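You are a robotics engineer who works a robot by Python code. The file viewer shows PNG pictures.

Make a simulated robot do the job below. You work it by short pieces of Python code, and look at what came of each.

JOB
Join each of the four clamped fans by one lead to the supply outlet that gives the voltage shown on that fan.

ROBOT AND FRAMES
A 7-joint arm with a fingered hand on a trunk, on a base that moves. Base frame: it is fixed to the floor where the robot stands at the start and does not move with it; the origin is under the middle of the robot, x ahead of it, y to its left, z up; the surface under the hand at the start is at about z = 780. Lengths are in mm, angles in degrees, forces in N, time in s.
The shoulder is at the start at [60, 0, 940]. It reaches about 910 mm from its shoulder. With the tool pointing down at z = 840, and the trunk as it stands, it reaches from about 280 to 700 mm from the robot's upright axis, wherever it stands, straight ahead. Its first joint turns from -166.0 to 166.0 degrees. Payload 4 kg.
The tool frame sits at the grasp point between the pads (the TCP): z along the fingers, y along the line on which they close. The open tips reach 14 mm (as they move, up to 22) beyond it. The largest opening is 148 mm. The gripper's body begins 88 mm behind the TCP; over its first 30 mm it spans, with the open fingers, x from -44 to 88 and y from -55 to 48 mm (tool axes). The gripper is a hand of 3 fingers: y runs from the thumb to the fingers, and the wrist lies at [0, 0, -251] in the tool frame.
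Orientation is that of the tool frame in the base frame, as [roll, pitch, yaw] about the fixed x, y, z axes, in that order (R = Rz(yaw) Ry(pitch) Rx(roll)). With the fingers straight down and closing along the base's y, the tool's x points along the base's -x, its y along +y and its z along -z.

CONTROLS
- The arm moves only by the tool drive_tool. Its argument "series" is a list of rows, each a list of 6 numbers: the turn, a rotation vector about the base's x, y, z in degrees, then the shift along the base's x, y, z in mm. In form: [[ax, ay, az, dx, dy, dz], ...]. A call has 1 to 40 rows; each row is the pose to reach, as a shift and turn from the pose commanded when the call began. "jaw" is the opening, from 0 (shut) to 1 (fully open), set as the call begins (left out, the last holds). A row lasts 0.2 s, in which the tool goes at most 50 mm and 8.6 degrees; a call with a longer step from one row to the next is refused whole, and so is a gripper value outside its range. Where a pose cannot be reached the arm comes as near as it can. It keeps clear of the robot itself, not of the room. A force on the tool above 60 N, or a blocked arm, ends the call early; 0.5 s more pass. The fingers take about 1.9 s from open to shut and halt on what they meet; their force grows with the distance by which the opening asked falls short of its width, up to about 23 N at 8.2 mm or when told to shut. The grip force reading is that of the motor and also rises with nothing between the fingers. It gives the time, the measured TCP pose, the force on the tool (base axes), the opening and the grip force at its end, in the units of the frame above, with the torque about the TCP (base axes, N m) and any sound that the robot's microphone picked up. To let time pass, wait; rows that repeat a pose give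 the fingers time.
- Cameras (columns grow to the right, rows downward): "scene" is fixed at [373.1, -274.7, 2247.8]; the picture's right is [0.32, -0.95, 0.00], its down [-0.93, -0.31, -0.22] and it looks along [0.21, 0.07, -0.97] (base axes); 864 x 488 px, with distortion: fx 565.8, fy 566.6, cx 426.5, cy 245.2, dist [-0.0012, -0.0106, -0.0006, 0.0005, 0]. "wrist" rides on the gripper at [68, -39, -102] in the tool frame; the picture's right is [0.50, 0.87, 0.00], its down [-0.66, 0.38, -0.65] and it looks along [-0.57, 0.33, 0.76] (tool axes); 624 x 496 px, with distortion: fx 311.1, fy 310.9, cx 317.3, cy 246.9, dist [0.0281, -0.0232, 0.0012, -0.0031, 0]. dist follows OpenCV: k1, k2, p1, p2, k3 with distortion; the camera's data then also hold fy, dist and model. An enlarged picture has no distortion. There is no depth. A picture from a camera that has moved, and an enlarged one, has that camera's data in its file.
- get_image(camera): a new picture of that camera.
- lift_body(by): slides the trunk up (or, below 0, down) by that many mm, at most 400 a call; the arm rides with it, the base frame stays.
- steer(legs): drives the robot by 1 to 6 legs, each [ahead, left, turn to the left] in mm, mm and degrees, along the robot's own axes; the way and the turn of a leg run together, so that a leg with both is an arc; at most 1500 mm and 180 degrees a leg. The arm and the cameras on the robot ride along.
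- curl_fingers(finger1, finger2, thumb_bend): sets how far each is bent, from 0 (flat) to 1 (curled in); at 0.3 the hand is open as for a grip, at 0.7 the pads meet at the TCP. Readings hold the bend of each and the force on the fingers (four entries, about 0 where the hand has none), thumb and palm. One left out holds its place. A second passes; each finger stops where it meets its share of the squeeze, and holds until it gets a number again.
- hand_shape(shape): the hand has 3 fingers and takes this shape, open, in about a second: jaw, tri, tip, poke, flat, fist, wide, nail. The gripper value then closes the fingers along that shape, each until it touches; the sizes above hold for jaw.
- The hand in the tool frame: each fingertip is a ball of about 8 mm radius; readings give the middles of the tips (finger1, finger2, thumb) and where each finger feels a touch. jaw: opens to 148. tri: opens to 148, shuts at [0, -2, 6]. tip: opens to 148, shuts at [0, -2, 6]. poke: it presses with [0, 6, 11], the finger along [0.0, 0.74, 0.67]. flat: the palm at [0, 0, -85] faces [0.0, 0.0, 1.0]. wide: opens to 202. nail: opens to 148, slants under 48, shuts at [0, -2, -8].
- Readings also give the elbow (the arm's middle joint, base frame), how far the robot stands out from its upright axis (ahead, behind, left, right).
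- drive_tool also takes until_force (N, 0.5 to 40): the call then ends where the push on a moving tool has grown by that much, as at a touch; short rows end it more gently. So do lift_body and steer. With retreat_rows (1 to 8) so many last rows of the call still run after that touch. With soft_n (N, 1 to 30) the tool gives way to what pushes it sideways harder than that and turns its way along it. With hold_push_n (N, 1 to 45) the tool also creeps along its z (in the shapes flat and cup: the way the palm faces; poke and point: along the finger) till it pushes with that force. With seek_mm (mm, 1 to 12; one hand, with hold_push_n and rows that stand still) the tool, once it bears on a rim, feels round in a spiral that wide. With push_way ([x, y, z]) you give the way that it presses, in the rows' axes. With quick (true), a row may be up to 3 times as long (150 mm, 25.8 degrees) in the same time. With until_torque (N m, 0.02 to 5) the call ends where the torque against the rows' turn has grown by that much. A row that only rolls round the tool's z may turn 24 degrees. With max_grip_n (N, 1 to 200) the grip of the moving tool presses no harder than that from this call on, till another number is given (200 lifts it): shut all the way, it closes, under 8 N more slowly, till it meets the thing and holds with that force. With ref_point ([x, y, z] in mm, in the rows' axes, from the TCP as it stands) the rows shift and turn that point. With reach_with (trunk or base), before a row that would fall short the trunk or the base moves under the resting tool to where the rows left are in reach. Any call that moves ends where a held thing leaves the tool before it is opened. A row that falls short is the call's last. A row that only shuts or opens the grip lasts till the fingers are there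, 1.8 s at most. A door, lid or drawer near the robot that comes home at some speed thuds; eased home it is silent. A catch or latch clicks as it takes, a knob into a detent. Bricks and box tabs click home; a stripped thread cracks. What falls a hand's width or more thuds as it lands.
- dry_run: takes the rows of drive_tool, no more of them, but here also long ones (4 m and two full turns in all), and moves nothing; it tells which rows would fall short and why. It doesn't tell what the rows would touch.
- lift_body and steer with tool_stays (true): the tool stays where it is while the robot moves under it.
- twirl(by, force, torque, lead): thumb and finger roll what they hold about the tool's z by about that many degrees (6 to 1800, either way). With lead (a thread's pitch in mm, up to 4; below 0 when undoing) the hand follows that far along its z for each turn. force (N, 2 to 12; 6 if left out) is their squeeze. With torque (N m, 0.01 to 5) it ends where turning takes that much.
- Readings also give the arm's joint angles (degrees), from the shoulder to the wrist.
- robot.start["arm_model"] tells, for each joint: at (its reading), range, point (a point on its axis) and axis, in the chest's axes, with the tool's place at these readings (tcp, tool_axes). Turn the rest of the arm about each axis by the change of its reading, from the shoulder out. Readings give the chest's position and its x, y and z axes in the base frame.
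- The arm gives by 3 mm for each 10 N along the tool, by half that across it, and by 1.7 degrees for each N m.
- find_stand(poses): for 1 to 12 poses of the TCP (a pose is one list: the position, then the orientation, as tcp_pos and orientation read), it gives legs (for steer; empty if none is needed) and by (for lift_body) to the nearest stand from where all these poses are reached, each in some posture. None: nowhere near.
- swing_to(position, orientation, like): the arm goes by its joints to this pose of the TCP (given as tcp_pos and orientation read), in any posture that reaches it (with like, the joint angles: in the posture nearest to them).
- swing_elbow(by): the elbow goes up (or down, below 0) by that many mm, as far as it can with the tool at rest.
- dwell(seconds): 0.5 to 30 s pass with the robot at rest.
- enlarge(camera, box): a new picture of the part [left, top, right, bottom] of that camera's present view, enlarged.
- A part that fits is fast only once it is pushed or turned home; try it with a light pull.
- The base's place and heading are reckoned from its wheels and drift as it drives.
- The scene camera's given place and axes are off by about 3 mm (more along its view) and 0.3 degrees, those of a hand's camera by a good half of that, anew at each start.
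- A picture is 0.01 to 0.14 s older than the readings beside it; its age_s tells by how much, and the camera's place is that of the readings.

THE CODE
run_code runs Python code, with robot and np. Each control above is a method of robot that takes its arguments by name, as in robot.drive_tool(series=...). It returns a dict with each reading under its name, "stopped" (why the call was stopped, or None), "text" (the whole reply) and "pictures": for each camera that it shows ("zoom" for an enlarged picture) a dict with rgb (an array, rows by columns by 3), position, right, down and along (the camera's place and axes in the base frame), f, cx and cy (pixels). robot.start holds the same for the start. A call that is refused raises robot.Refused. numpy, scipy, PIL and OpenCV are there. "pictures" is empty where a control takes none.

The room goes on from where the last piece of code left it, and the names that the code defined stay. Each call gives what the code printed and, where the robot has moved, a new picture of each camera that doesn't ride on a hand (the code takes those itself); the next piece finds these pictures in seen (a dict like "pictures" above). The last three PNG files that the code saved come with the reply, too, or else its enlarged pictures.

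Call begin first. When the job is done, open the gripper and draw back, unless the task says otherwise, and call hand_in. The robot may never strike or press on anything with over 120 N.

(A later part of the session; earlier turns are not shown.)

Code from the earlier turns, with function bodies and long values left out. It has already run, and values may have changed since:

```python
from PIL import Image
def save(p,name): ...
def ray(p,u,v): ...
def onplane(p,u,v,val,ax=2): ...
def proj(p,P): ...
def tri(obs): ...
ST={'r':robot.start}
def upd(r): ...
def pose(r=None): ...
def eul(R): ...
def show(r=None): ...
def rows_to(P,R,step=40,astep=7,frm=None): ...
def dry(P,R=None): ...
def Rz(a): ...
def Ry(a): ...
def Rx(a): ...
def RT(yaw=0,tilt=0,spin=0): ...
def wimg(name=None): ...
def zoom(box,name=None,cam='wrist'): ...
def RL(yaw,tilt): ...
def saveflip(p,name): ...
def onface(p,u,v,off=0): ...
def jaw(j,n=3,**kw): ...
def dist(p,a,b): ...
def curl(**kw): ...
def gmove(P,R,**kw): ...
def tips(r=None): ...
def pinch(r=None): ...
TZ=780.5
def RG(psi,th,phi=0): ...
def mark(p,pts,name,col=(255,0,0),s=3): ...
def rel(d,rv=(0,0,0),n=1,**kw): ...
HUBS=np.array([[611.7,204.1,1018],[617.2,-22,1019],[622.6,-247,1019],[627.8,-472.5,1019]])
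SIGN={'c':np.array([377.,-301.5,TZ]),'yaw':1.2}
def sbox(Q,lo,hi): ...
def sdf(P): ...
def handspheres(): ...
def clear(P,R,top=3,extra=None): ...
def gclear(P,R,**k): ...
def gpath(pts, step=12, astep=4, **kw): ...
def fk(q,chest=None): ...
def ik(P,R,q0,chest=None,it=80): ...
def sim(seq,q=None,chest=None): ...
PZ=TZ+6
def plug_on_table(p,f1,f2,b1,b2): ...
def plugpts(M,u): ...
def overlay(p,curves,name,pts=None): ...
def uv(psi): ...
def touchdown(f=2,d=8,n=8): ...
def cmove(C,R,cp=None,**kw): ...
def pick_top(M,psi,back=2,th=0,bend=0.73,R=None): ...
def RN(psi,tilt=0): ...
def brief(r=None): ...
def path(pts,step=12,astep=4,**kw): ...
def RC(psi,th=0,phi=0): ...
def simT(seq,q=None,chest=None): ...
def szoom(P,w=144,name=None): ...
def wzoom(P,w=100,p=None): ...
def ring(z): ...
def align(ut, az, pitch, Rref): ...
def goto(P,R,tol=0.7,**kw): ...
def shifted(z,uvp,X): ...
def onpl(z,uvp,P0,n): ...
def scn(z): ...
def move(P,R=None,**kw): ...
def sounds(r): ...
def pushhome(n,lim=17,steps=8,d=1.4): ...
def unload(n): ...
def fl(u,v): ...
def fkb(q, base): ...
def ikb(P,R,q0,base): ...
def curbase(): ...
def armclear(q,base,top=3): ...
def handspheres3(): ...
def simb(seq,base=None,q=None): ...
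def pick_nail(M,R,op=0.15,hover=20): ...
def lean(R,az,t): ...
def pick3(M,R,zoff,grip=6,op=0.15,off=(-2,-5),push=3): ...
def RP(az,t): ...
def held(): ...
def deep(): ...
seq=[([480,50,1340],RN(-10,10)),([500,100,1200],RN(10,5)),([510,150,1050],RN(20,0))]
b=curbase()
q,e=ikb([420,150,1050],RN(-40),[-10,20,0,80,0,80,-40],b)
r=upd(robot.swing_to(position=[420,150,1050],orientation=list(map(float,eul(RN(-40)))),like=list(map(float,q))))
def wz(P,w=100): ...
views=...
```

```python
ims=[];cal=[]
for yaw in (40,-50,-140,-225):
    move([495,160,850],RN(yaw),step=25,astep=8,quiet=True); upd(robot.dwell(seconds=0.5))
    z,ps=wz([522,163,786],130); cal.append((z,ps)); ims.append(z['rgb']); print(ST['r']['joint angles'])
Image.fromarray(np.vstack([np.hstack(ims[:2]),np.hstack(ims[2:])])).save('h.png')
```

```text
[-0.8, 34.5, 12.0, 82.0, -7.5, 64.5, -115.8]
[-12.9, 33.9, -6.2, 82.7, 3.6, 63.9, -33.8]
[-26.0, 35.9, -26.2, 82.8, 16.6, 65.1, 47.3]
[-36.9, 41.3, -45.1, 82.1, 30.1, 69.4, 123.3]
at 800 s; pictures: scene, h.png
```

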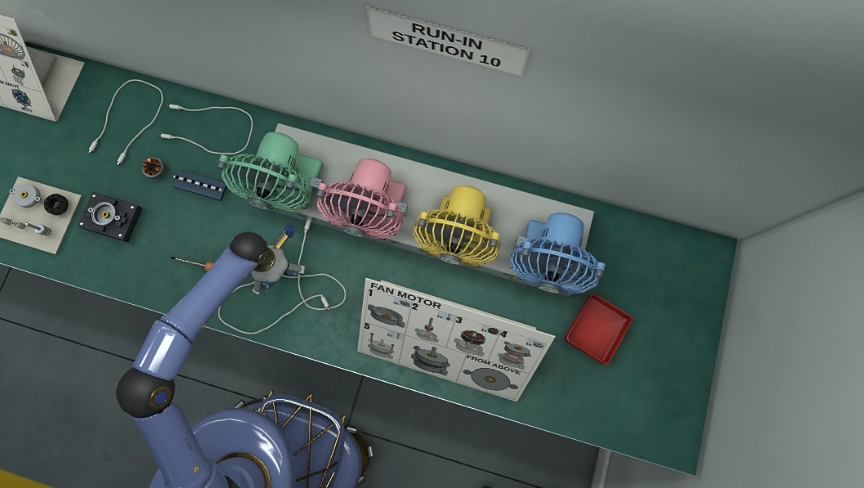

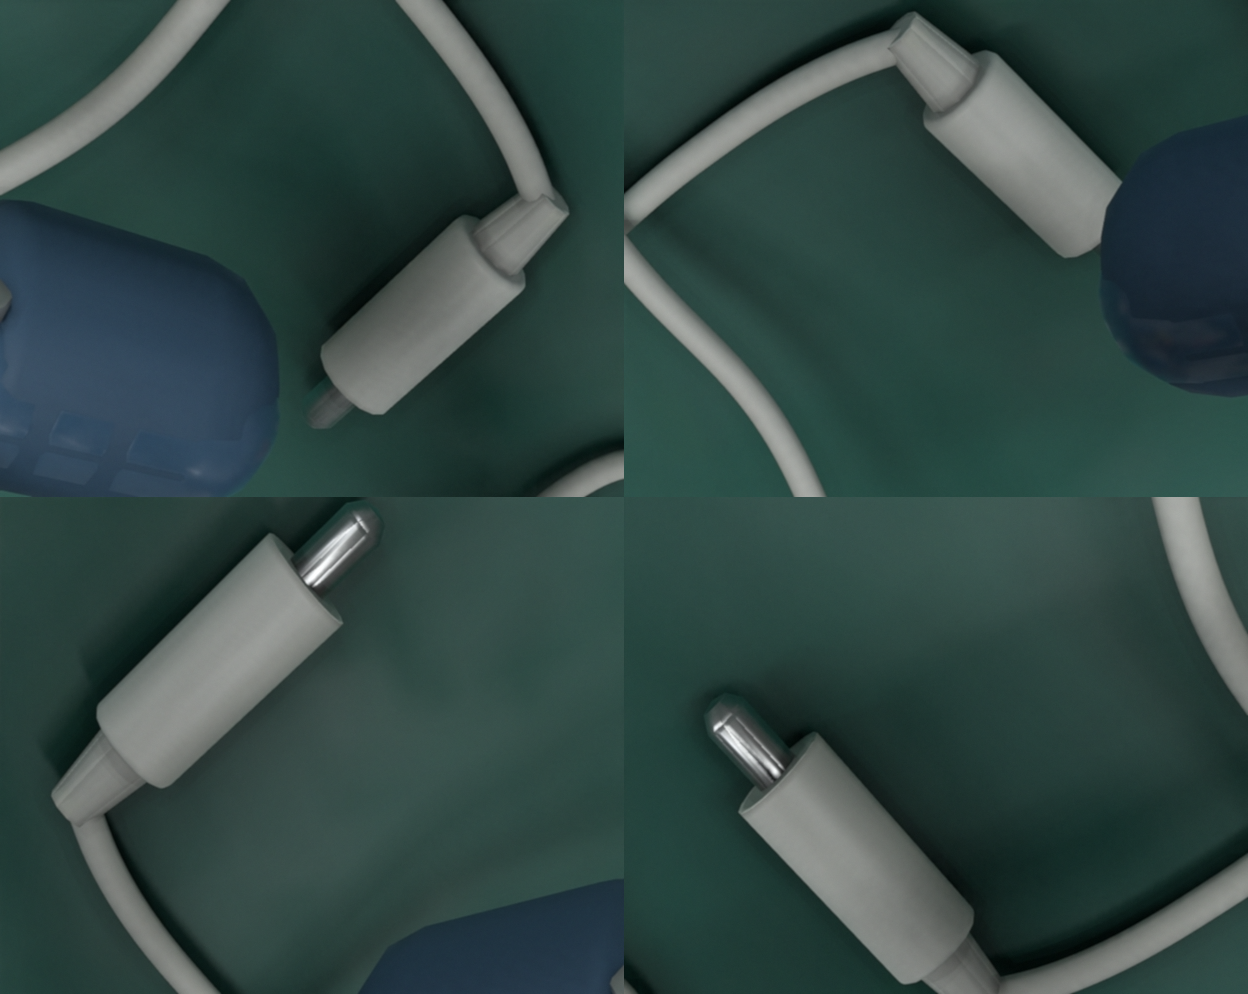

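```python
px=[(494,251),(335,88),(131,251),(315,451)]
A=[];bb=[]
for (z,(p,R)),uvp in zip(cal,px):
    X=onplane(z,*uvp,PZ); print(X)
    A.append(np.c_[np.eye(2),-R[:2,:2]]); bb.append(X[:2])
s,res,_,_=np.linalg.lstsq(np.vstack(A),np.concatenate(bb),rcond=None); print(s,np.vstack(A)@s-np.concatenate(bb))
COFF=np.array([s[2],s[3],0.]); print(COFF)
zs=szoom([522,163,786],100,'z0.png')
```

```text
[500.8 170.8 786.5]
[501.4 172.1 786.5]
[502.7 169.6 786.5]
[500.5 169.3 786.5]
[501.3 170.5  -0.6  -1.2] [-0.6  0.2  0.5 -0.5 -0.2  0.3  0.4 -0. ]
[-0.6 -1.2  0. ]
at 800 s; pictures: z0.png
```

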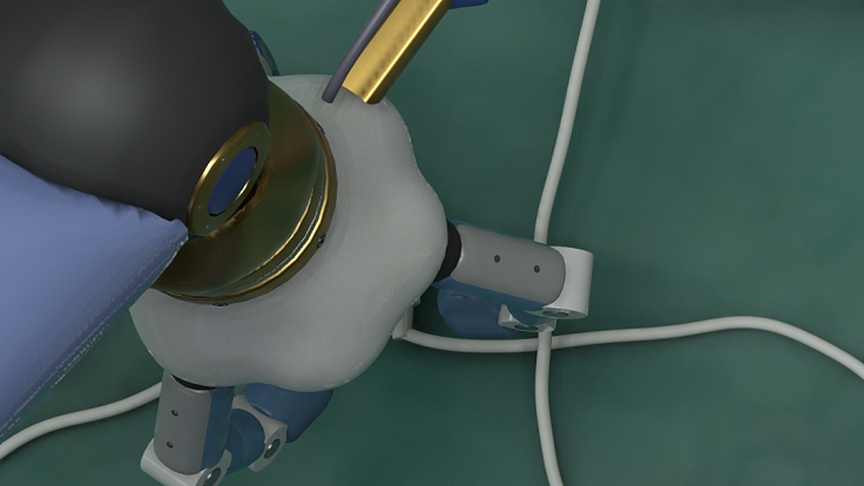

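```python
def fixcam(p):
    p=dict(p); p['position']=np.array(p['position'])+pose()[1]@COFF; return p
def wimg(name=None):
    r=upd(robot.get_image(camera='wrist')); p=fixcam(r['pictures']['wrist'])
    if name: save(p,name)
    return p
def zoom(box,name=None,cam='wrist'):
    p=robot.enlarge(camera=cam,box=[int(b) for b in box])['pictures']['zoom']
    if cam=='wrist': p=fixcam(p)
    if name: save(p,name)
    return p
move([420,100,1000],RN(-120),step=25,astep=8)
r=upd(robot.lift_body(by=200)); print(r['trunk travel left (down, up)'])
b=curbase(); P=np.array([330,80,1250.]); Rs=RG(181.2,0); q,e=ikb(P,Rs,[0,0,0,90,0,90,0],b); print(q,e)
r=upd(robot.swing_to(position=list(P),orientation=list(map(float,eul(Rs))),like=list(map(float,q)))); show(); print(r['joint angles'])
r=upd(robot.steer(legs=[[80,-300,0],[105,-60,0]])); show(); print(r['robot x, y, heading'],r['stands out'])
Rs=RG(181.2,30); UB=-Rs[:,2]; TOP=np.array([530.5,-298,1040.3])
simb([(TOP+UB*60,Rs),(TOP-UB*25,Rs),(TOP+[-45,0,40],Rs),(TOP+[-45,-440,40],Rs),(TOP+[-45,-440,-25],Rs)])
```

```text
t 803.4 pos [419.2, 98.9, 1000.8] ori [179.9, -0.1, 59.8] F [-0.1, 0.0, 0.4] T [-0.03, 0.01, 0.0] w 46.2 gf 0.0 ff [0.0, 0.1, 0.0, 0.1, 0.1, 0.0] stop None
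[-587.0, 3.0]
[ 0.2 -1.6 -0.2 95.4 -0.  86.2 -1.2] 0.0026502354460671528
t 807.7 pos [330.5, 80.2, 1249.5] ori [179.7, -0.1, 91.3] F [0.7, -0.1, 0.2] T [0.0, 0.03, 0.01] w 46.2 gf 0.0 ff [0.0, 0.0, 0.0, 0.0, 0.0, 0.1] stop None
[-15.1, -2.0, -14.7, 96.4, -0.4, 85.4, -0.6]
t 811.2 pos [509.8, -270.2, 1250.0] ori [179.8, -0.1, 91.2] F [0.2, 0.6, -0.5] T [-0.03, -0.02, -0.01] w 46.2 gf 0.1 ff [0.1, 0.1, 0.0, 0.0, 0.1, 0.0] stop None
[100.4, -270.4, 0.4] [460.0, 334.0, 322.0, 304.0]
[ 560.5 -297.4 1092.3] q [ -7.8  34.5 -16.4  81.1   4.7  95.4 -10. ] err 0.0 (25, 'cage', 'f30') (92, 'table', 'chest')
[ 518.  -298.3 1018.6] q [ -8.7  33.5 -16.2  97.3   4.9  80.2 -10.3] err 0.0 (0, 'sign', 'f30') (65, 'cage', 'fore')
[ 485.5 -298.  1080.3] q [-10.2  23.4 -17.4 101.5   2.6  85.9  -9.3] err 0.0 (-12, 'sign', 'f150') (80, 'cage', 'fore')
[ 485.5 -738.  1080.3] q [ 43.1  70.2 -24.4  15.8  -1.8 113.4 -56.7] err 0.0 (38, 'sign', 'f30') (92, 'table', 'chest')
[ 485.5 -738.  1015.3] q [ 39.5  67.6 -24.3  33.9  -1.5  99.1 -53.8] err 0.0 (157, 'sign', 'cam') (92, 'table', 'chest')
at 811 s; pictures: scene
```

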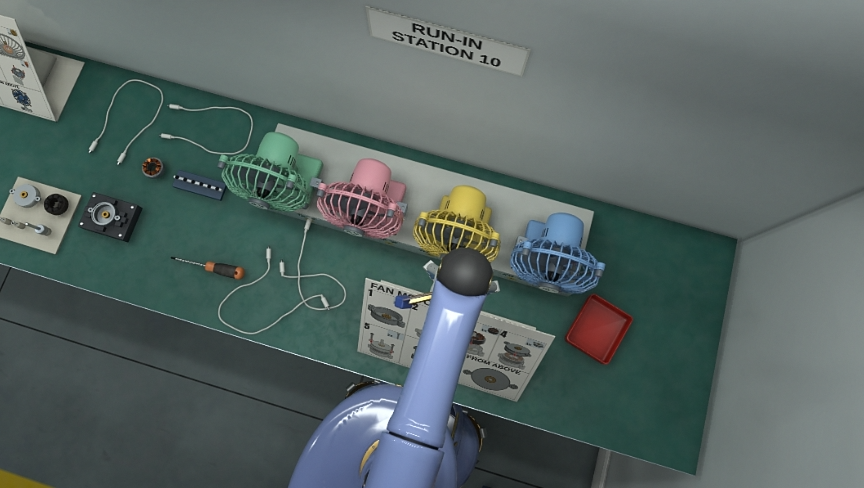

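```python
r=upd(robot.steer(legs=[[28,-18,0]])); print(r['robot x, y, heading'],r['stands out'])
upd(robot.hand_shape(shape='jaw')); jaw(0.4,2,max_grip_n=200)
move([540,-300,1170],RG(181.2,15),step=20,quiet=True); s1=wimg('w1.png')
move([520,-420,1130],RG(181.2,15),step=20,quiet=True); s2=wimg('w2.png')
overlay(s1,[np.linspace([524.4,-87.3,1042],[532.5,-509,1041],20)],'w1.png'); overlay(s2,[np.linspace([524.4,-87.3,1042],[532.5,-509,1041],20)],'w2.png',HUBS)
```

```text
[130.5, -292.9, 0.3] [460.0, 346.0, 322.0, 314.0]
at 819 s; pictures: scene, w1.png, w2.png
```

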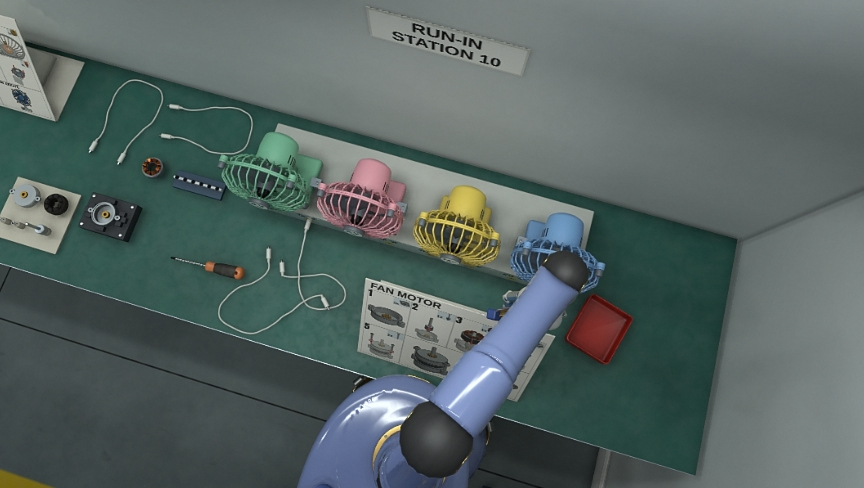

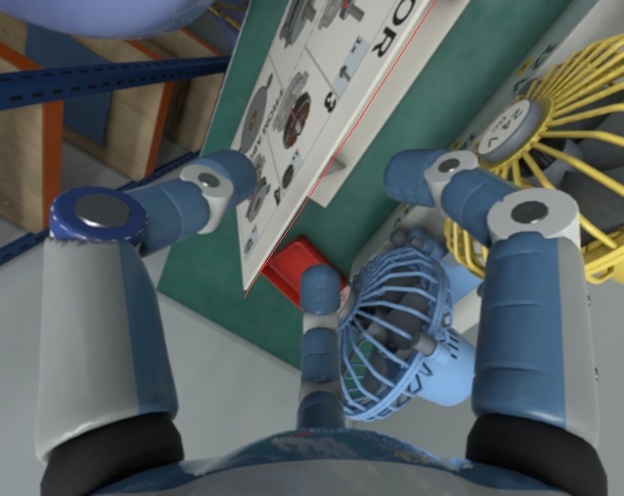

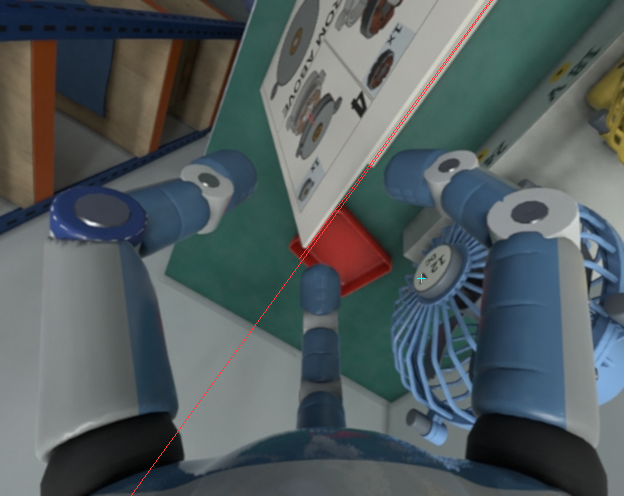

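```python
cr,e=tri([(s1,246,290),(s2,304,247)]); print(cr,e, onplane(s2,477,0,cr[2]),onplane(s2,493,0,cr[2]-2))
TOP=cr+np.array([-4.2,210,0]); print(TOP)
NS=Rs[:,1]
T=TOP-UB*22+NS*7   # the middle between thumb and fingers lies toward the thumb
path([(TOP+UB*70+NS*5,Rs)],step=20)
r=move(T+UB*40,Rs,step=8,until_force=3)
r=move(T,Rs,step=5,until_force=3); wimg('w.png'); brief()
```

```text
[ 529.4 -495.4 1042.8] [0.3, 0.3] [ 523.6 -321.  1042.8] [ 529.9 -317.  1040.8]
[ 525.2 -285.4 1042.8]
t 821.0 pos [567.0, -285.3, 1098.2] ori [-149.7, 0.1, 91.8] F [-0.5, 0.7, 0.4] T [0.0, -0.02, 0.02] w 59.6 gf 0.1 ff [0.0, 0.0, 0.0, 0.0, 0.0, 0.1] stop None
[-10.9, 30.5, -14.5, 86.4, 4.6, 94.2, -6.1]
t 823.5 pos [539.0, -285.6, 1056.6] ori [-150.1, -0.1, 90.7] F [-0.4, -0.7, 0.0] T [-0.03, -0.04, -0.01] w 59.6 gf 0.1 ff [0.1, 0.1, 0.0, 0.0, 0.0, 0.0] stop None
t 825.9 pos [522.4, -285.7, 1019.7] ori [-150.1, 0.0, 91.2] F [-0.2, -0.4, 1.0] T [0.0, 0.01, -0.01] w 59.6 gf 0.1 ff [0.0, 0.1, 0.0, 0.0, 0.0, 0.0] stop None
[522.4, -285.7, 1019.7] F [-0.2, -0.4, 1.0] w 59.6 tips [[32.0, 18.7, 6.2], [-32.0, 19.6, 6.0], [-0.6, -38.5, 6.1]] ff [0.0, 0.1, 0.0, 0.0, 0.0, 0.0] touch None
at 826 s; pictures: scene, w.png
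```

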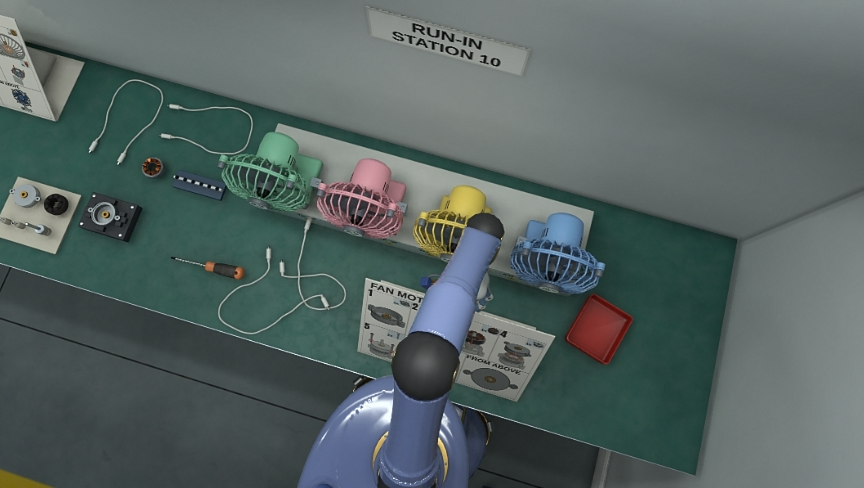

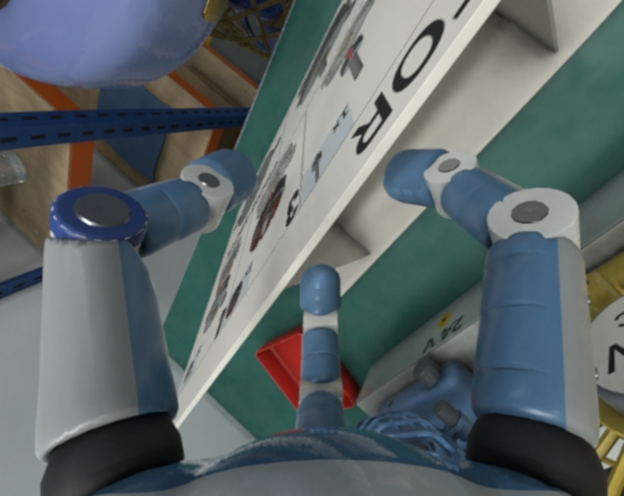

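```python
r=upd(robot.drive_tool(series=[[0]*6]*4,jaw=0,max_grip_n=200)); upd(robot.dwell(seconds=1)); brief(); print(ST['r'].get('mean force'),ST['r']['wrist_torque'])
for i in range(3):
    r=rel([0,0,3],n=3,until_force=10); r=upd(robot.dwell(seconds=0.5)); print(r['tcp_pos'],r.get('mean force'),r['wrist_torque'],r['finger forces'],r.get('touch'))
    if r['mean force'][2]<-9: break
wimg('w.png'); zoom([330,250,590,420],'z0.png',cam='scene')
```

```text
[521.9, -285.8, 1020.0] F [-1.3, -0.3, 1.2] w 7.4 tips [[3.6, 0.9, 4.5], [-5.5, 0.6, 4.2], [0.6, -11.8, 3.8]] ff [0.0, 0.0, 0.0, 0.0, 19.1, 0.0] touch [None, None, [-0.6, -7.7, 4.4]] 
[-0.92, 0.02, 0.19] [-0.02, -0.01, 0.0]
[519.6, -285.4, 1022.2] [-0.09, 0.26, -2.51] [0.0, -0.06, 0.0] [0.0, 0.0, 0.0, 0.1, 17.7, 0.0] [None, None, [-0.2, -7.1, 3.9]]
[520.4, -285.3, 1023.9] [0.15, -0.2, -2.55] [-0.01, -0.11, -0.04] [0.1, 0.0, 0.0, 0.0, 17.9, 0.0] [None, None, [-0.3, -6.9, 4.3]]
[520.9, -285.8, 1029.7] [0.11, 0.02, -2.55] [0.04, -0.11, -0.02] [0.1, 0.0, 0.1, 0.0, 18.0, 0.0] [None, None, [0.1, -8.0, 4.0]]
at 835 s; pictures: scene, w.png, z0.png
```

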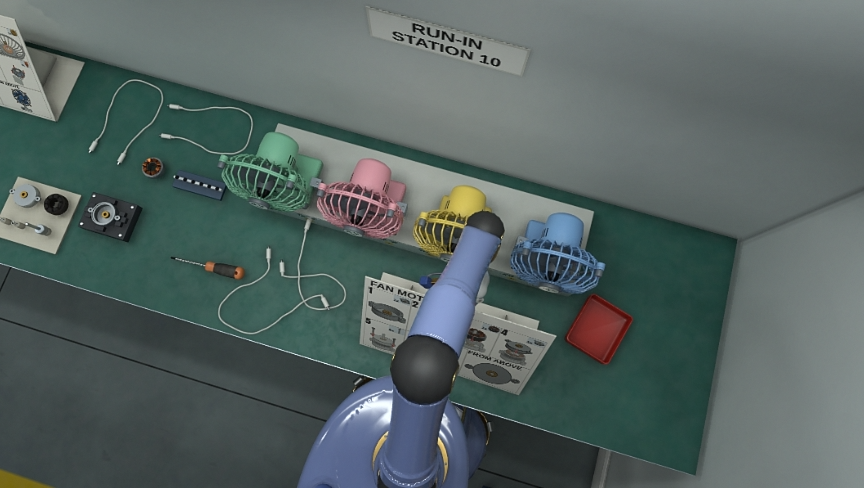

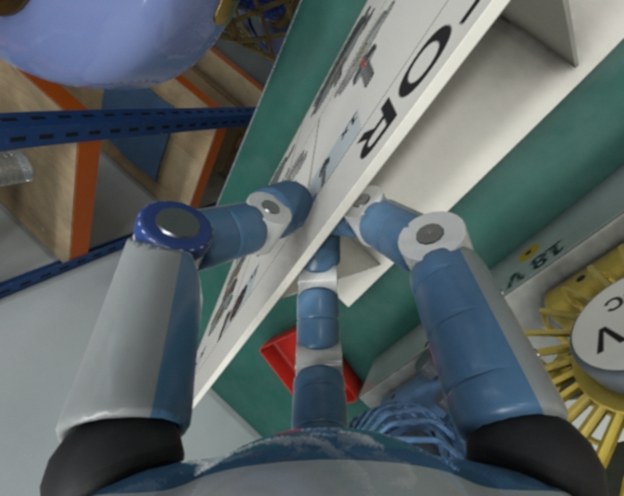

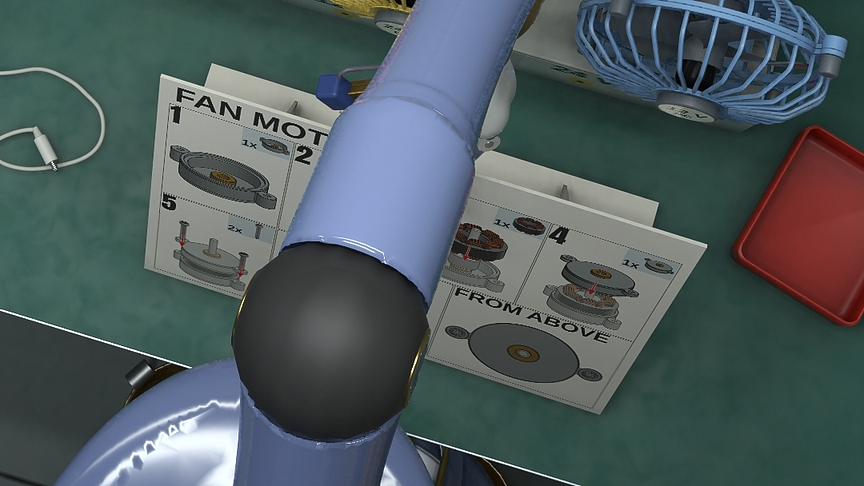

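```python
SG0=np.array([521.9,-285.8,1020.0])
seq=[(SG0+[-15,0,35],Rs),(SG0+[-40,-150,45],Rs),(SG0+[-50,-428,45],Rs)]
path(seq[:1],step=8); r=upd(robot.dwell(seconds=0.5)); print(r['mean force'],r['wrist_torque'],r.get('touch'))
if r['mean force'][2]<-2:
    path(seq[1:],step=14); r=upd(robot.dwell(seconds=0.5)); print(r['mean force'],r['wrist_torque'],r.get('touch'))
wimg('w.png'); zoom([480,280,760,488],'z0.png',cam='scene')
```

```text
t 836.2 pos [507.5, -285.9, 1053.5] ori [-150.1, 0.0, 91.2] F [-0.2, 0.6, -3.7] T [0.02, -0.09, 0.0] w 7.4 gf 23.5 ff [0.1, 0.0, 0.1, 0.0, 18.1, 0.0] stop None
[-12.0, 24.3, -14.2, 104.9, 4.0, 81.4, -5.3]
[0.31, 0.24, -2.97] [-0.02, -0.15, 0.0] [None, None, [0.0, -7.4, 4.9]]
t 843.2 pos [472.6, -714.6, 1064.4] ori [-150.0, 0.0, 91.2] F [0.4, -0.6, -2.6] T [-0.01, -0.14, -0.03] w 7.4 gf 23.1 ff [0.1, 0.1, 0.1, 0.0, 17.6, 0.1] stop None
[33.2, 49.4, -25.6, 62.0, -4.8, 89.8, -53.9]
[0.04, 0.07, -2.62] [0.03, -0.1, 0.03] [None, None, [-0.3, -6.9, 4.2]]
at 844 s; pictures: scene, w.png, z0.png
```

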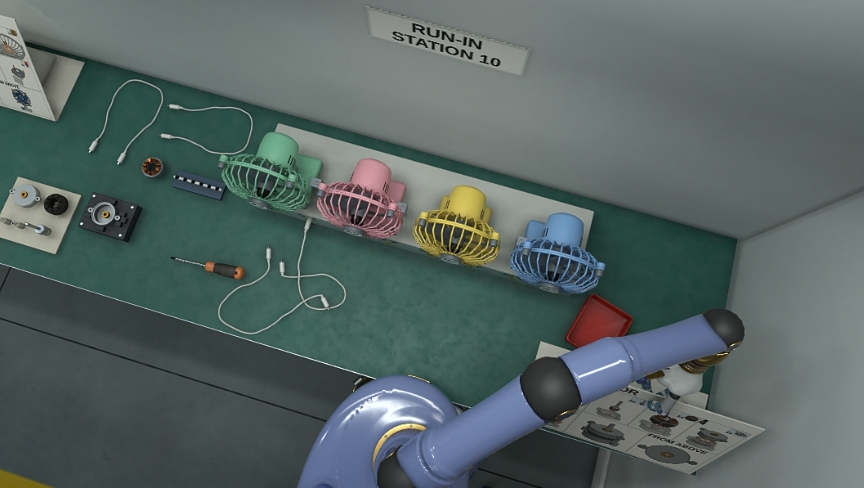

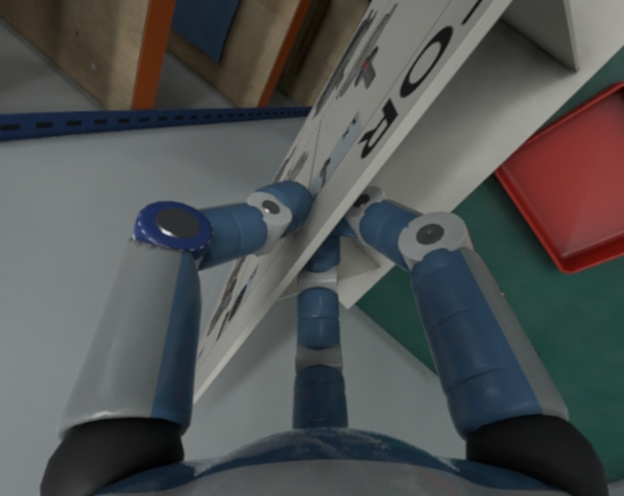

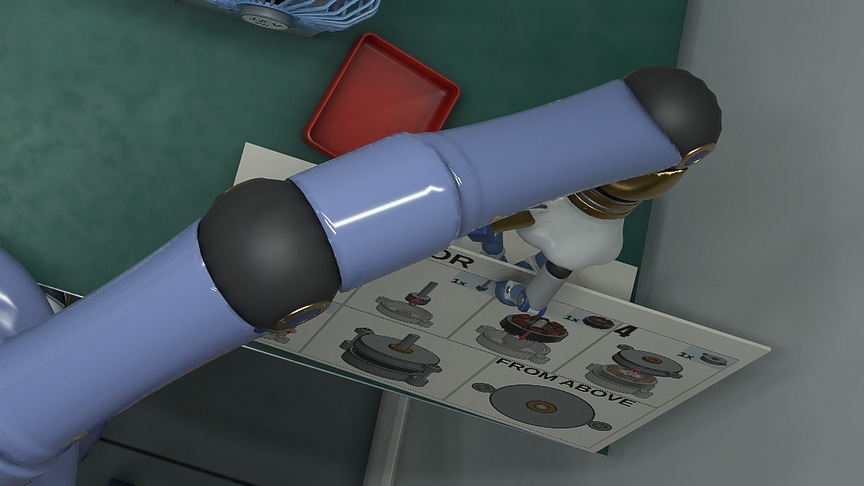

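```python
print(SIGN)
print(ST.keys())
print(pose())
```

```text
{'c': array([ 377. , -301.5,  780.5]), 'yaw': 1.2}
dict_keys(['r'])
(array([ 472.5, -714.1, 1064.4]), array([[-0. ,  0.9, -0.5],
       [ 1. ,  0. , -0. ],
       [-0. , -0.5, -0.9]]))
at 844 s; pictures: none, as the robot has not moved
```

```python
p=robot.get_image(camera='scene')['pictures']['scene']; save(p,'s.png')
wimg('w.png')
```

```text
at 844 s; pictures: s.png, w.png
```

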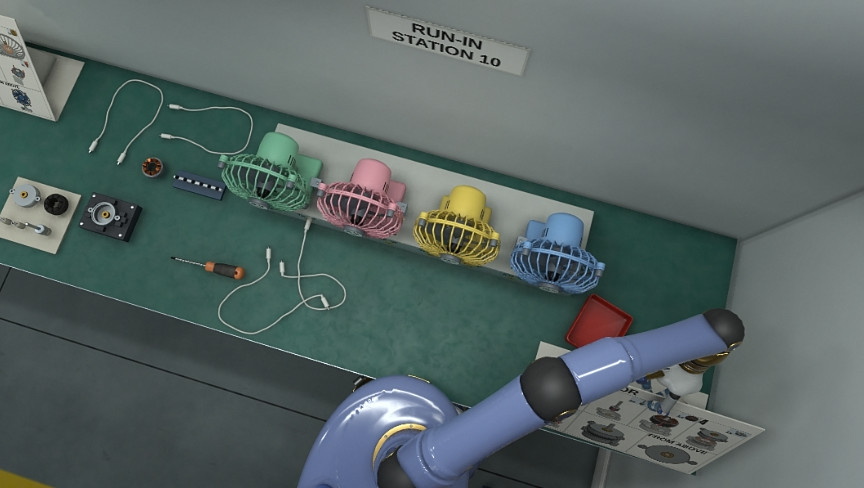

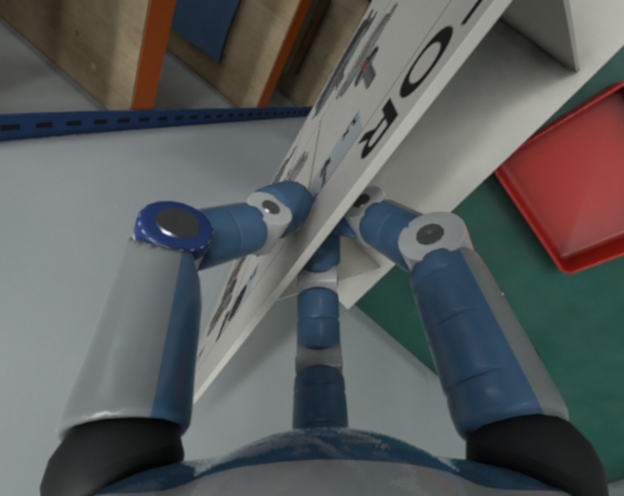

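```python
r=move([466,-714,1045],Rs,step=6,astep=2,until_force=4); brief()
r=upd(robot.dwell(seconds=0.5)); print(r.get('mean force'),r['wrist_force'])
for i in range(6):
    r=upd(robot.drive_tool(series=[[0,0,0,0,0,-2],[0,0,0,0,0,-4],[0,0,0,0,0,-4],[0,0,0,0,0,-4]]))
    print(r['tcp_pos'],r.get('mean force'),r['wrist_torque'],r['finger forces'],r['stopped'])
    if r['mean force'][2]>-1.6: break
wimg('w.png')
szoom(np.array([440,-714,800.]),w=260,name='sz.png')
```

```text
t 844.9 pos [465.4, -712.3, 1045.1] ori [-150.0, 0.1, 91.2] F [0.4, -0.4, -2.7] T [0.0, -0.07, -0.01] w 7.4 gf 23.6 ff [0.0, 0.0, 0.1, 0.0, 17.5, 0.1] stop None
[465.4, -712.3, 1045.1] F [0.4, -0.4, -2.7] w 7.4 tips [[3.6, 0.9, 4.5], [-5.5, 0.6, 4.2], [0.6, -11.8, 3.8]] ff [0.0, 0.0, 0.1, 0.0, 17.5, 0.1] touch [None, None, [1.3, -7.6, 4.4]] 
[0.21, 0.02, -2.98] [0.1, -0.7, -2.7]
[465.0, -714.0, 1043.2] [-0.16, -0.19, -2.5] [0.04, -0.12, -0.02] [0.0, 0.1, 0.0, 0.1, 17.6, 0.0] None
[465.0, -714.1, 1040.6] [-0.38, 0.07, -2.43] [0.0, -0.1, -0.03] [0.1, 0.0, 0.1, 0.0, 17.5, 0.1] None
[465.3, -714.1, 1034.9] [0.36, -0.39, -3.22] [0.03, -0.12, -0.01] [0.0, 0.0, 0.0, 0.0, 17.5, 0.1] None
[464.3, -714.0, 1029.3] [0.14, -0.05, -2.48] [0.02, -0.1, 0.0] [0.1, 0.0, 0.0, 0.0, 17.7, 0.0] None
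[465.4, -711.6, 1028.1] [0.74, -0.24, -1.18] [-0.01, -0.11, 0.02] [0.1, 0.1, 0.0, 0.0, 17.6, 0.0] None
at 850 s; pictures: scene, w.png, sz.png
```

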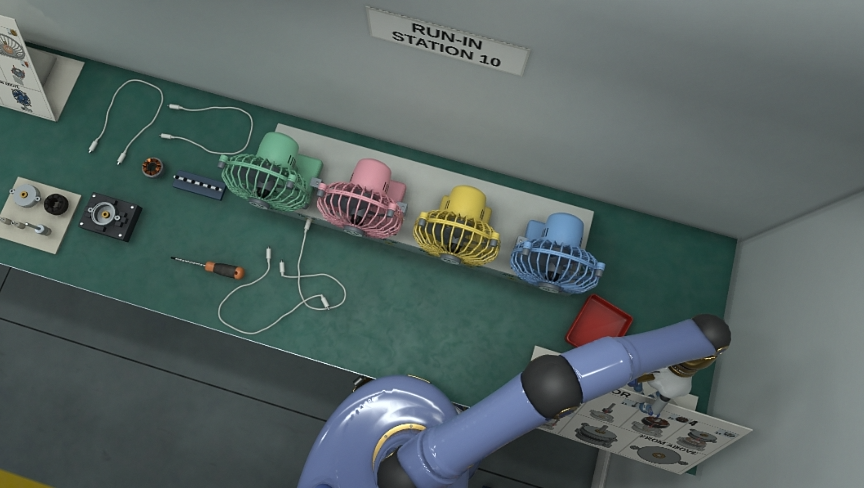

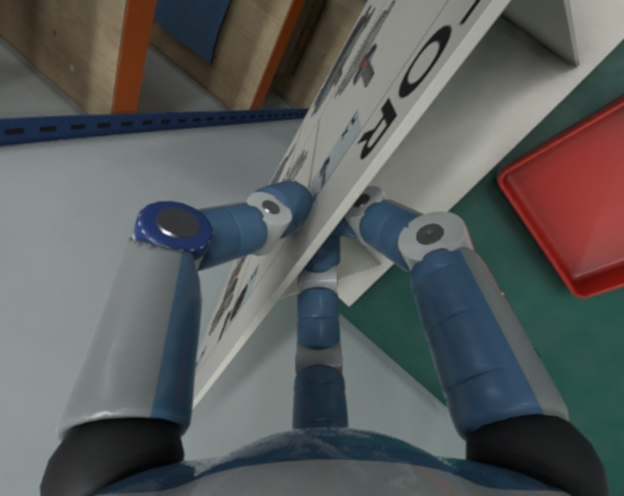

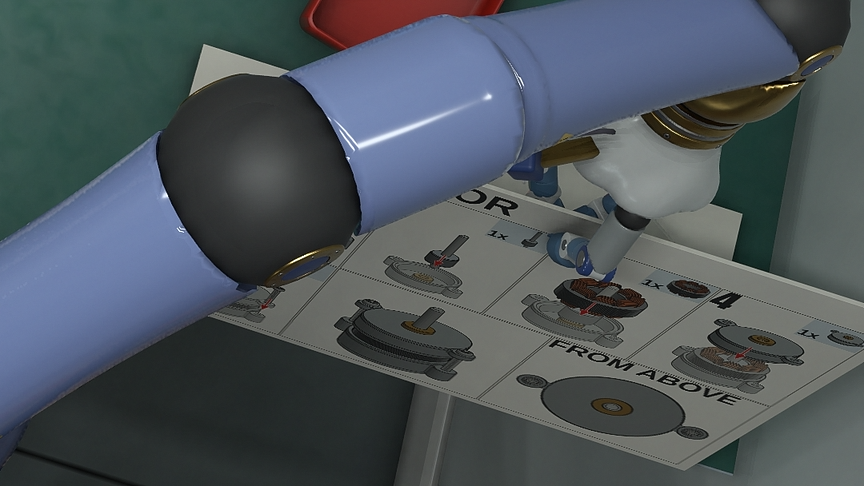

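```python
for P in [(470,-712.5,1025.5),(475,-712.5,1023.3),(480,-712.5,1021.5),(483,-712.5,1020.3)]:
    move(P,Rs,step=3,quiet=True)
    r=upd(robot.dwell(seconds=0.6)); print(r['tcp_pos'],r.get('mean force'),r['wrist_torque'],r['finger forces'],r['stopped'])
    if np.linalg.norm(r['mean force'])>6: break
wimg('w.png')
szoom(np.array([440,-714,800.]),w=260,name='sz.png')
```

```text
[469.4, -713.3, 1026.1] [1.17, 0.42, -0.23] [0.03, -0.08, 0.03] [0.1, 0.0, 0.0, 0.1, 17.5, 0.0] None
[476.1, -713.2, 1021.6] [0.4, -1.12, -0.75] [0.0, -0.02, -0.03] [0.0, 0.0, 0.0, 0.0, 17.5, 0.0] None
[479.6, -712.0, 1020.3] [-0.33, -0.04, -2.19] [-0.01, -0.01, 0.04] [0.0, 0.1, 0.1, 0.1, 17.5, 0.0] None
[481.8, -714.1, 1020.5] [0.09, 0.19, -2.38] [-0.01, -0.03, 0.04] [0.0, 0.0, 0.0, 0.1, 17.3, 0.0] None
at 855 s; pictures: scene, w.png, sz.png
```

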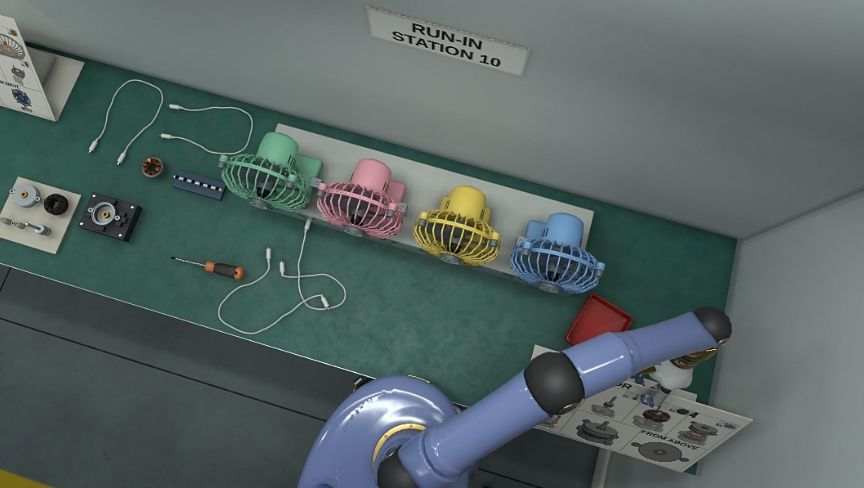

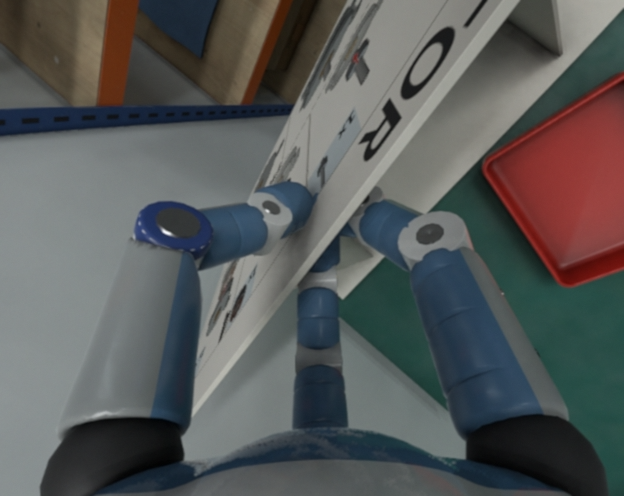

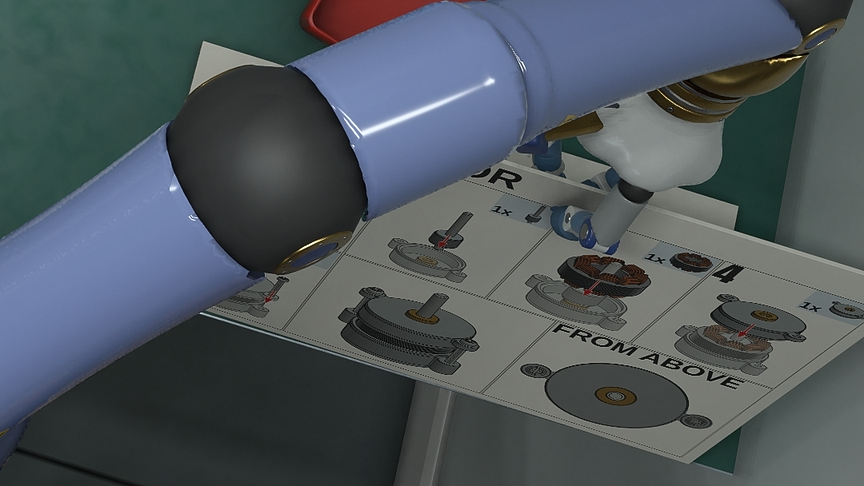

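```python
for P in [(483,-713,1018.5),(483.5,-713,1017),(484,-713,1015.5)]:
    move(P,Rs,step=2,quiet=True)
    r=upd(robot.dwell(seconds=0.8)); print(r['tcp_pos'],r.get('mean force'),r['wrist_torque'],r['finger forces'],r['stopped'])
    if r['mean force'][2]>0: break
wimg('w.png')
```

```text
[484.5, -712.0, 1020.5] [0.35, -0.69, -1.21] [0.0, -0.01, 0.06] [0.0, 0.1, 0.0, 0.0, 17.7, 0.1] None
[484.5, -711.9, 1017.7] [3.61, 0.52, 6.01] [0.0, 0.03, 0.07] [0.0, 0.0, 0.0, 0.0, 19.7, 0.0] None
at 858 s; pictures: scene, w.png
```

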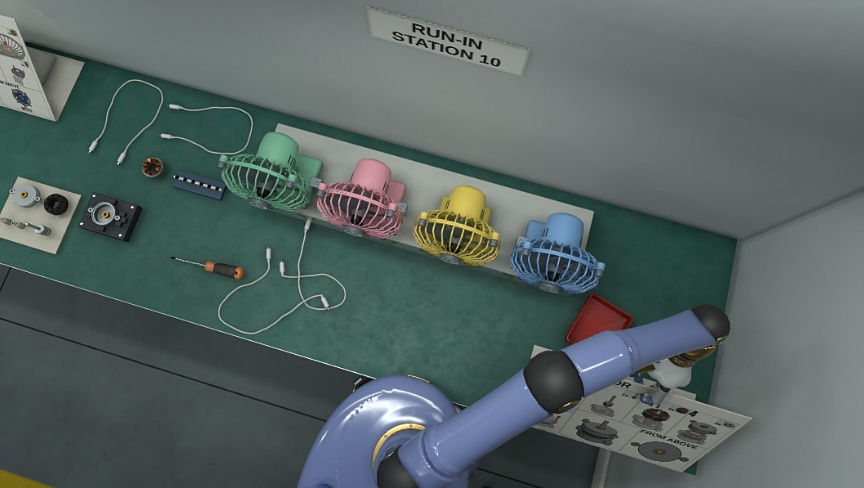

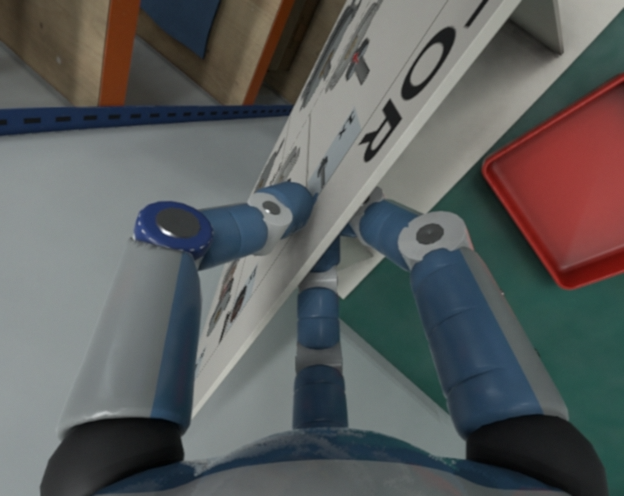

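```python
rel([0.5,0,1.5],n=2); r=upd(robot.dwell(seconds=0.6)); print(r['tcp_pos'],r.get('mean force'))
SGP=pose()[0].copy()
jaw(0.15,3); brief()
jaw(0.4,3); brief()
wimg('w0.png')
r=move(SGP+UB*70,Rs,step=10,until_force=4); brief()
wimg('w.png')
```

```text
[484.3, -711.9, 1017.9] [3.06, 0.59, 3.1]
[484.1, -712.2, 1018.1] F [0.7, -0.8, -0.8] w 23.1 tips [[16.1, 8.6, 6.1], [-16.1, 9.4, 5.9], [0.5, -19.1, 6.5]] ff [0.0, 0.0, 0.0, 0.0, 0.2, 0.1] touch None 
[484.1, -712.2, 1018.0] F [-0.5, 0.5, 0.6] w 59.7 tips [[32.3, 19.2, 6.4], [-31.1, 18.8, 6.0], [-0.1, -36.7, 6.6]] ff [0.1, 0.0, 0.0, 0.1, 0.0, 0.0] touch None 
t 866.1 pos [517.4, -710.9, 1078.2] ori [-150.4, -0.2, 90.8] F [-0.2, 0.1, -0.3] T [-0.02, 0.02, -0.03] w 59.7 gf 0.1 ff [0.0, 0.1, 0.1, 0.0, 0.1, 0.1] stop None
[517.4, -710.9, 1078.2] F [-0.2, 0.1, -0.3] w 59.7 tips [[32.3, 19.2, 6.4], [-31.1, 18.8, 6.0], [-0.1, -36.7, 6.6]] ff [0.0, 0.1, 0.1, 0.0, 0.1, 0.1] touch None
at 866 s; pictures: scene, w0.png, w.png
```

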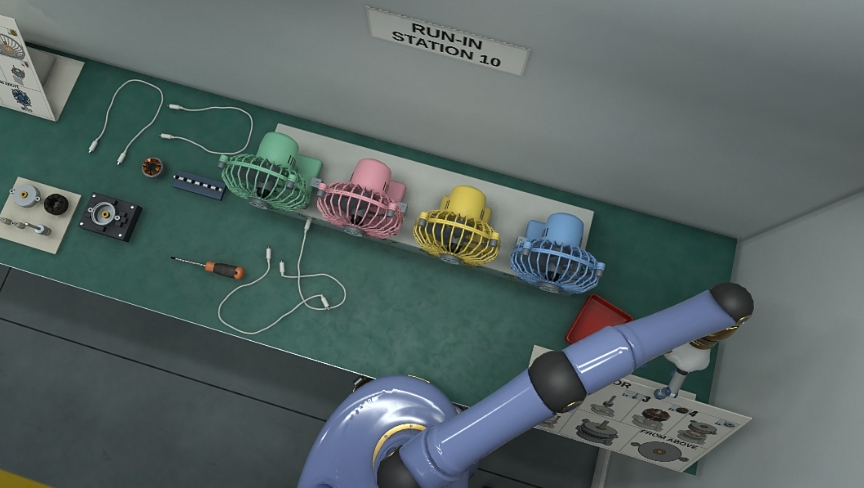

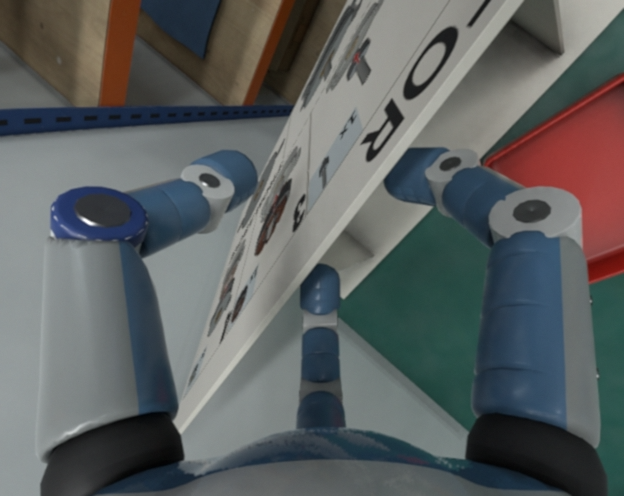

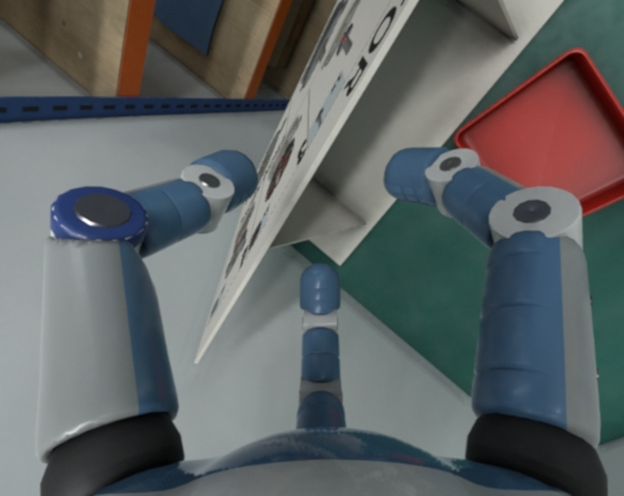

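```python
SIGN['c']=np.array([337.,-720,TZ]); print(SGP)
print(ST['r']['joint angles'],curbase(),ST['r']['elbow'] if 'elbow' in ST['r'] else ST['r'].keys())
q=simb([((500,-700,1100),Rs),((470,-450,1100),RG(181.2,10)),((470,-290,1080),RG(181.2,0))])
print(eul(RG(181.2,0)),eul(RN(90)),eul(RN(-90)),eul(RN(18)),eul(RN(180)),eul(RC(180,-7)))
print(robot.start['arm_model'])
```

```text
[ 484.3 -711.9 1017.9]
[34.0, 56.0, -23.7, 46.0, -3.3, 99.6, -51.8] (127.5, -288.8, 0.3, 1152.4) [425.4, -465.4, 1312.5]
[ 500. -700. 1100.] q [ 32.2  50.  -24.6  54.   -4.8  97.6 -52.6] err 0.0 (52, 'sign', 'f150') (86, 'table', 'chest')
[ 470. -450. 1100.] q [  7.6   5.8 -20.1 115.9  -3.   67.4 -27.3] err 0.0 (55, 'sign', 'f150') (86, 'table', 'chest')
[ 470. -290. 1080.] q [ -5.9  -6.3  -6.1 132.3  -0.8  54.   -0.6] err 0.0 (72, 'sign', 'f150') (86, 'table', 'chest')
[180.    0.   91.2] [180.   0. -90.] [-180.    0.   90.] [-180.    0. -162.] [180.   0.  -0.] [-176.5    6.1 -149.8]
{'at': [-6.89, -2.54, 3.3, 84.48, 0.05, 98.02, -79.79], 'range': [[-164.0, 164.0], [-84.0, 118.0], [-147.0, 147.0], [2.0, 147.0], [-164.0, 164.0], [-115.0, 115.0], [-172.0, 172.0]], 'point': [[60.0, -0.1, -161.7], [60.0, -0.1, 0.2], [55.5, -0.6, 101.1], [81.1, 4.6, 338.1], [176.8, 21.9, 388.7], [391.1, 60.5, 419.6], [391.2, 60.4, 349.6]], 'axis': [[0.0, 0.0001, -1.0], [-0.12, 0.9928, 0.0001], [-0.0441, -0.0054, 0.999], [-0.1768, 0.9842, -0.0025], [0.9745, 0.1754, 0.1402], [-0.1769, 0.9842, -0.0017], [0.0011, -0.0015, -1.0]], 'slides': [False, False, False, False, False, False, False], 'tcp': [391.4, 60.1, 168.9], 'tool_axes': [[-1.0, 0.0003, -0.0011], [0.0003, 1.0, -0.0015], [0.0011, -0.0015, -1.0]]}
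at 866 s; pictures: none, as the robot has not moved
```

```python
move((500,-700,1100),Rs,quiet=True,step=25,until_force=8)
move((470,-450,1100),RG(181.2,10),quiet=True,step=30)
move((480,-290,1080),RG(181.2,0),step=30)
print(ST['r']['joint angles'],curbase())
r=upd(robot.steer(legs=[[-130,0,0],[-60,330,0]])); show(); print(curbase(),r['joint angles'])
```

```text
t 871.6 pos [478.9, -288.6, 1078.9] ori [-180.0, 0.2, 91.2] F [0.1, 0.0, 0.4] T [0.01, 0.01, 0.02] w 59.8 gf 0.0 ff [0.0, 0.0, 0.0, 0.0, 0.1, 0.0] stop None
[-4.7, -4.9, -4.6, 131.0, -0.9, 53.8, -0.3] (127.5, -288.9, 0.3, 1152.4)
t 875.4 pos [290.4, 35.3, 1078.3] ori [-180.0, 0.2, 91.4] F [1.0, 0.7, 0.3] T [0.02, 0.02, -0.02] w 59.8 gf 0.2 ff [0.1, 0.1, 0.0, 0.0, 0.1, 0.1] stop None
(-60.8, 34.8, 0.5, 1151.7) [-4.7, -4.8, -4.7, 131.0, -0.7, 53.8, -0.6]
at 875 s; pictures: scene
```

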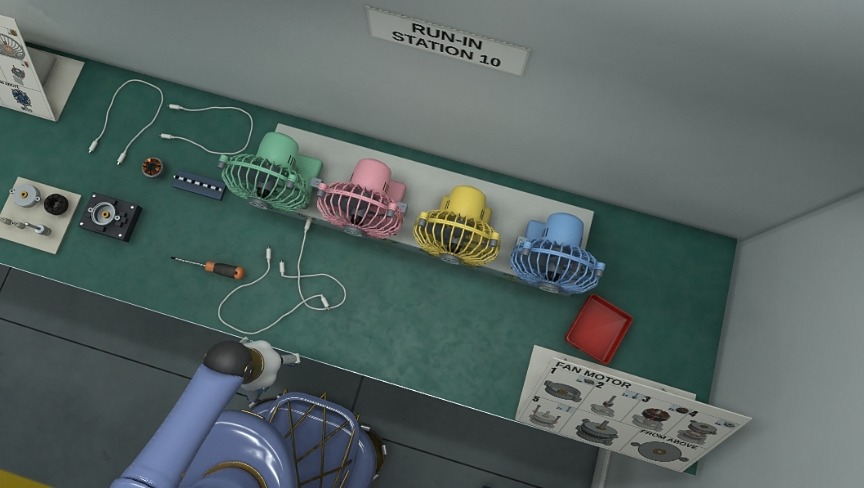

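```python
r=upd(robot.lift_body(by=-150)); print(curbase())
r=upd(robot.hand_shape(shape='nail')); jaw(0.15,2,max_grip_n=200)
z=szoom(np.array([450,110,785.]),w=200,name='sz.png')
move((440,35,900),RN(-90),step=30); print(ST['r']['joint angles'])
p=wimg('w.png')
```

```text
(-60.7, 36.0, 0.5, 1004.5)
t 883.2 pos [440.0, 34.8, 897.8] ori [-179.8, 0.0, 90.2] F [0.4, -0.7, -1.0] T [0.0, -0.01, -0.05] w 22.0 gf 0.2 ff [0.0, 0.1, 0.0, 0.1, 0.1, 0.0] stop None
[-3.3, 21.1, -4.7, 104.3, 2.1, 54.9, -2.2]
at 883 s; pictures: scene, sz.png, w.png
```

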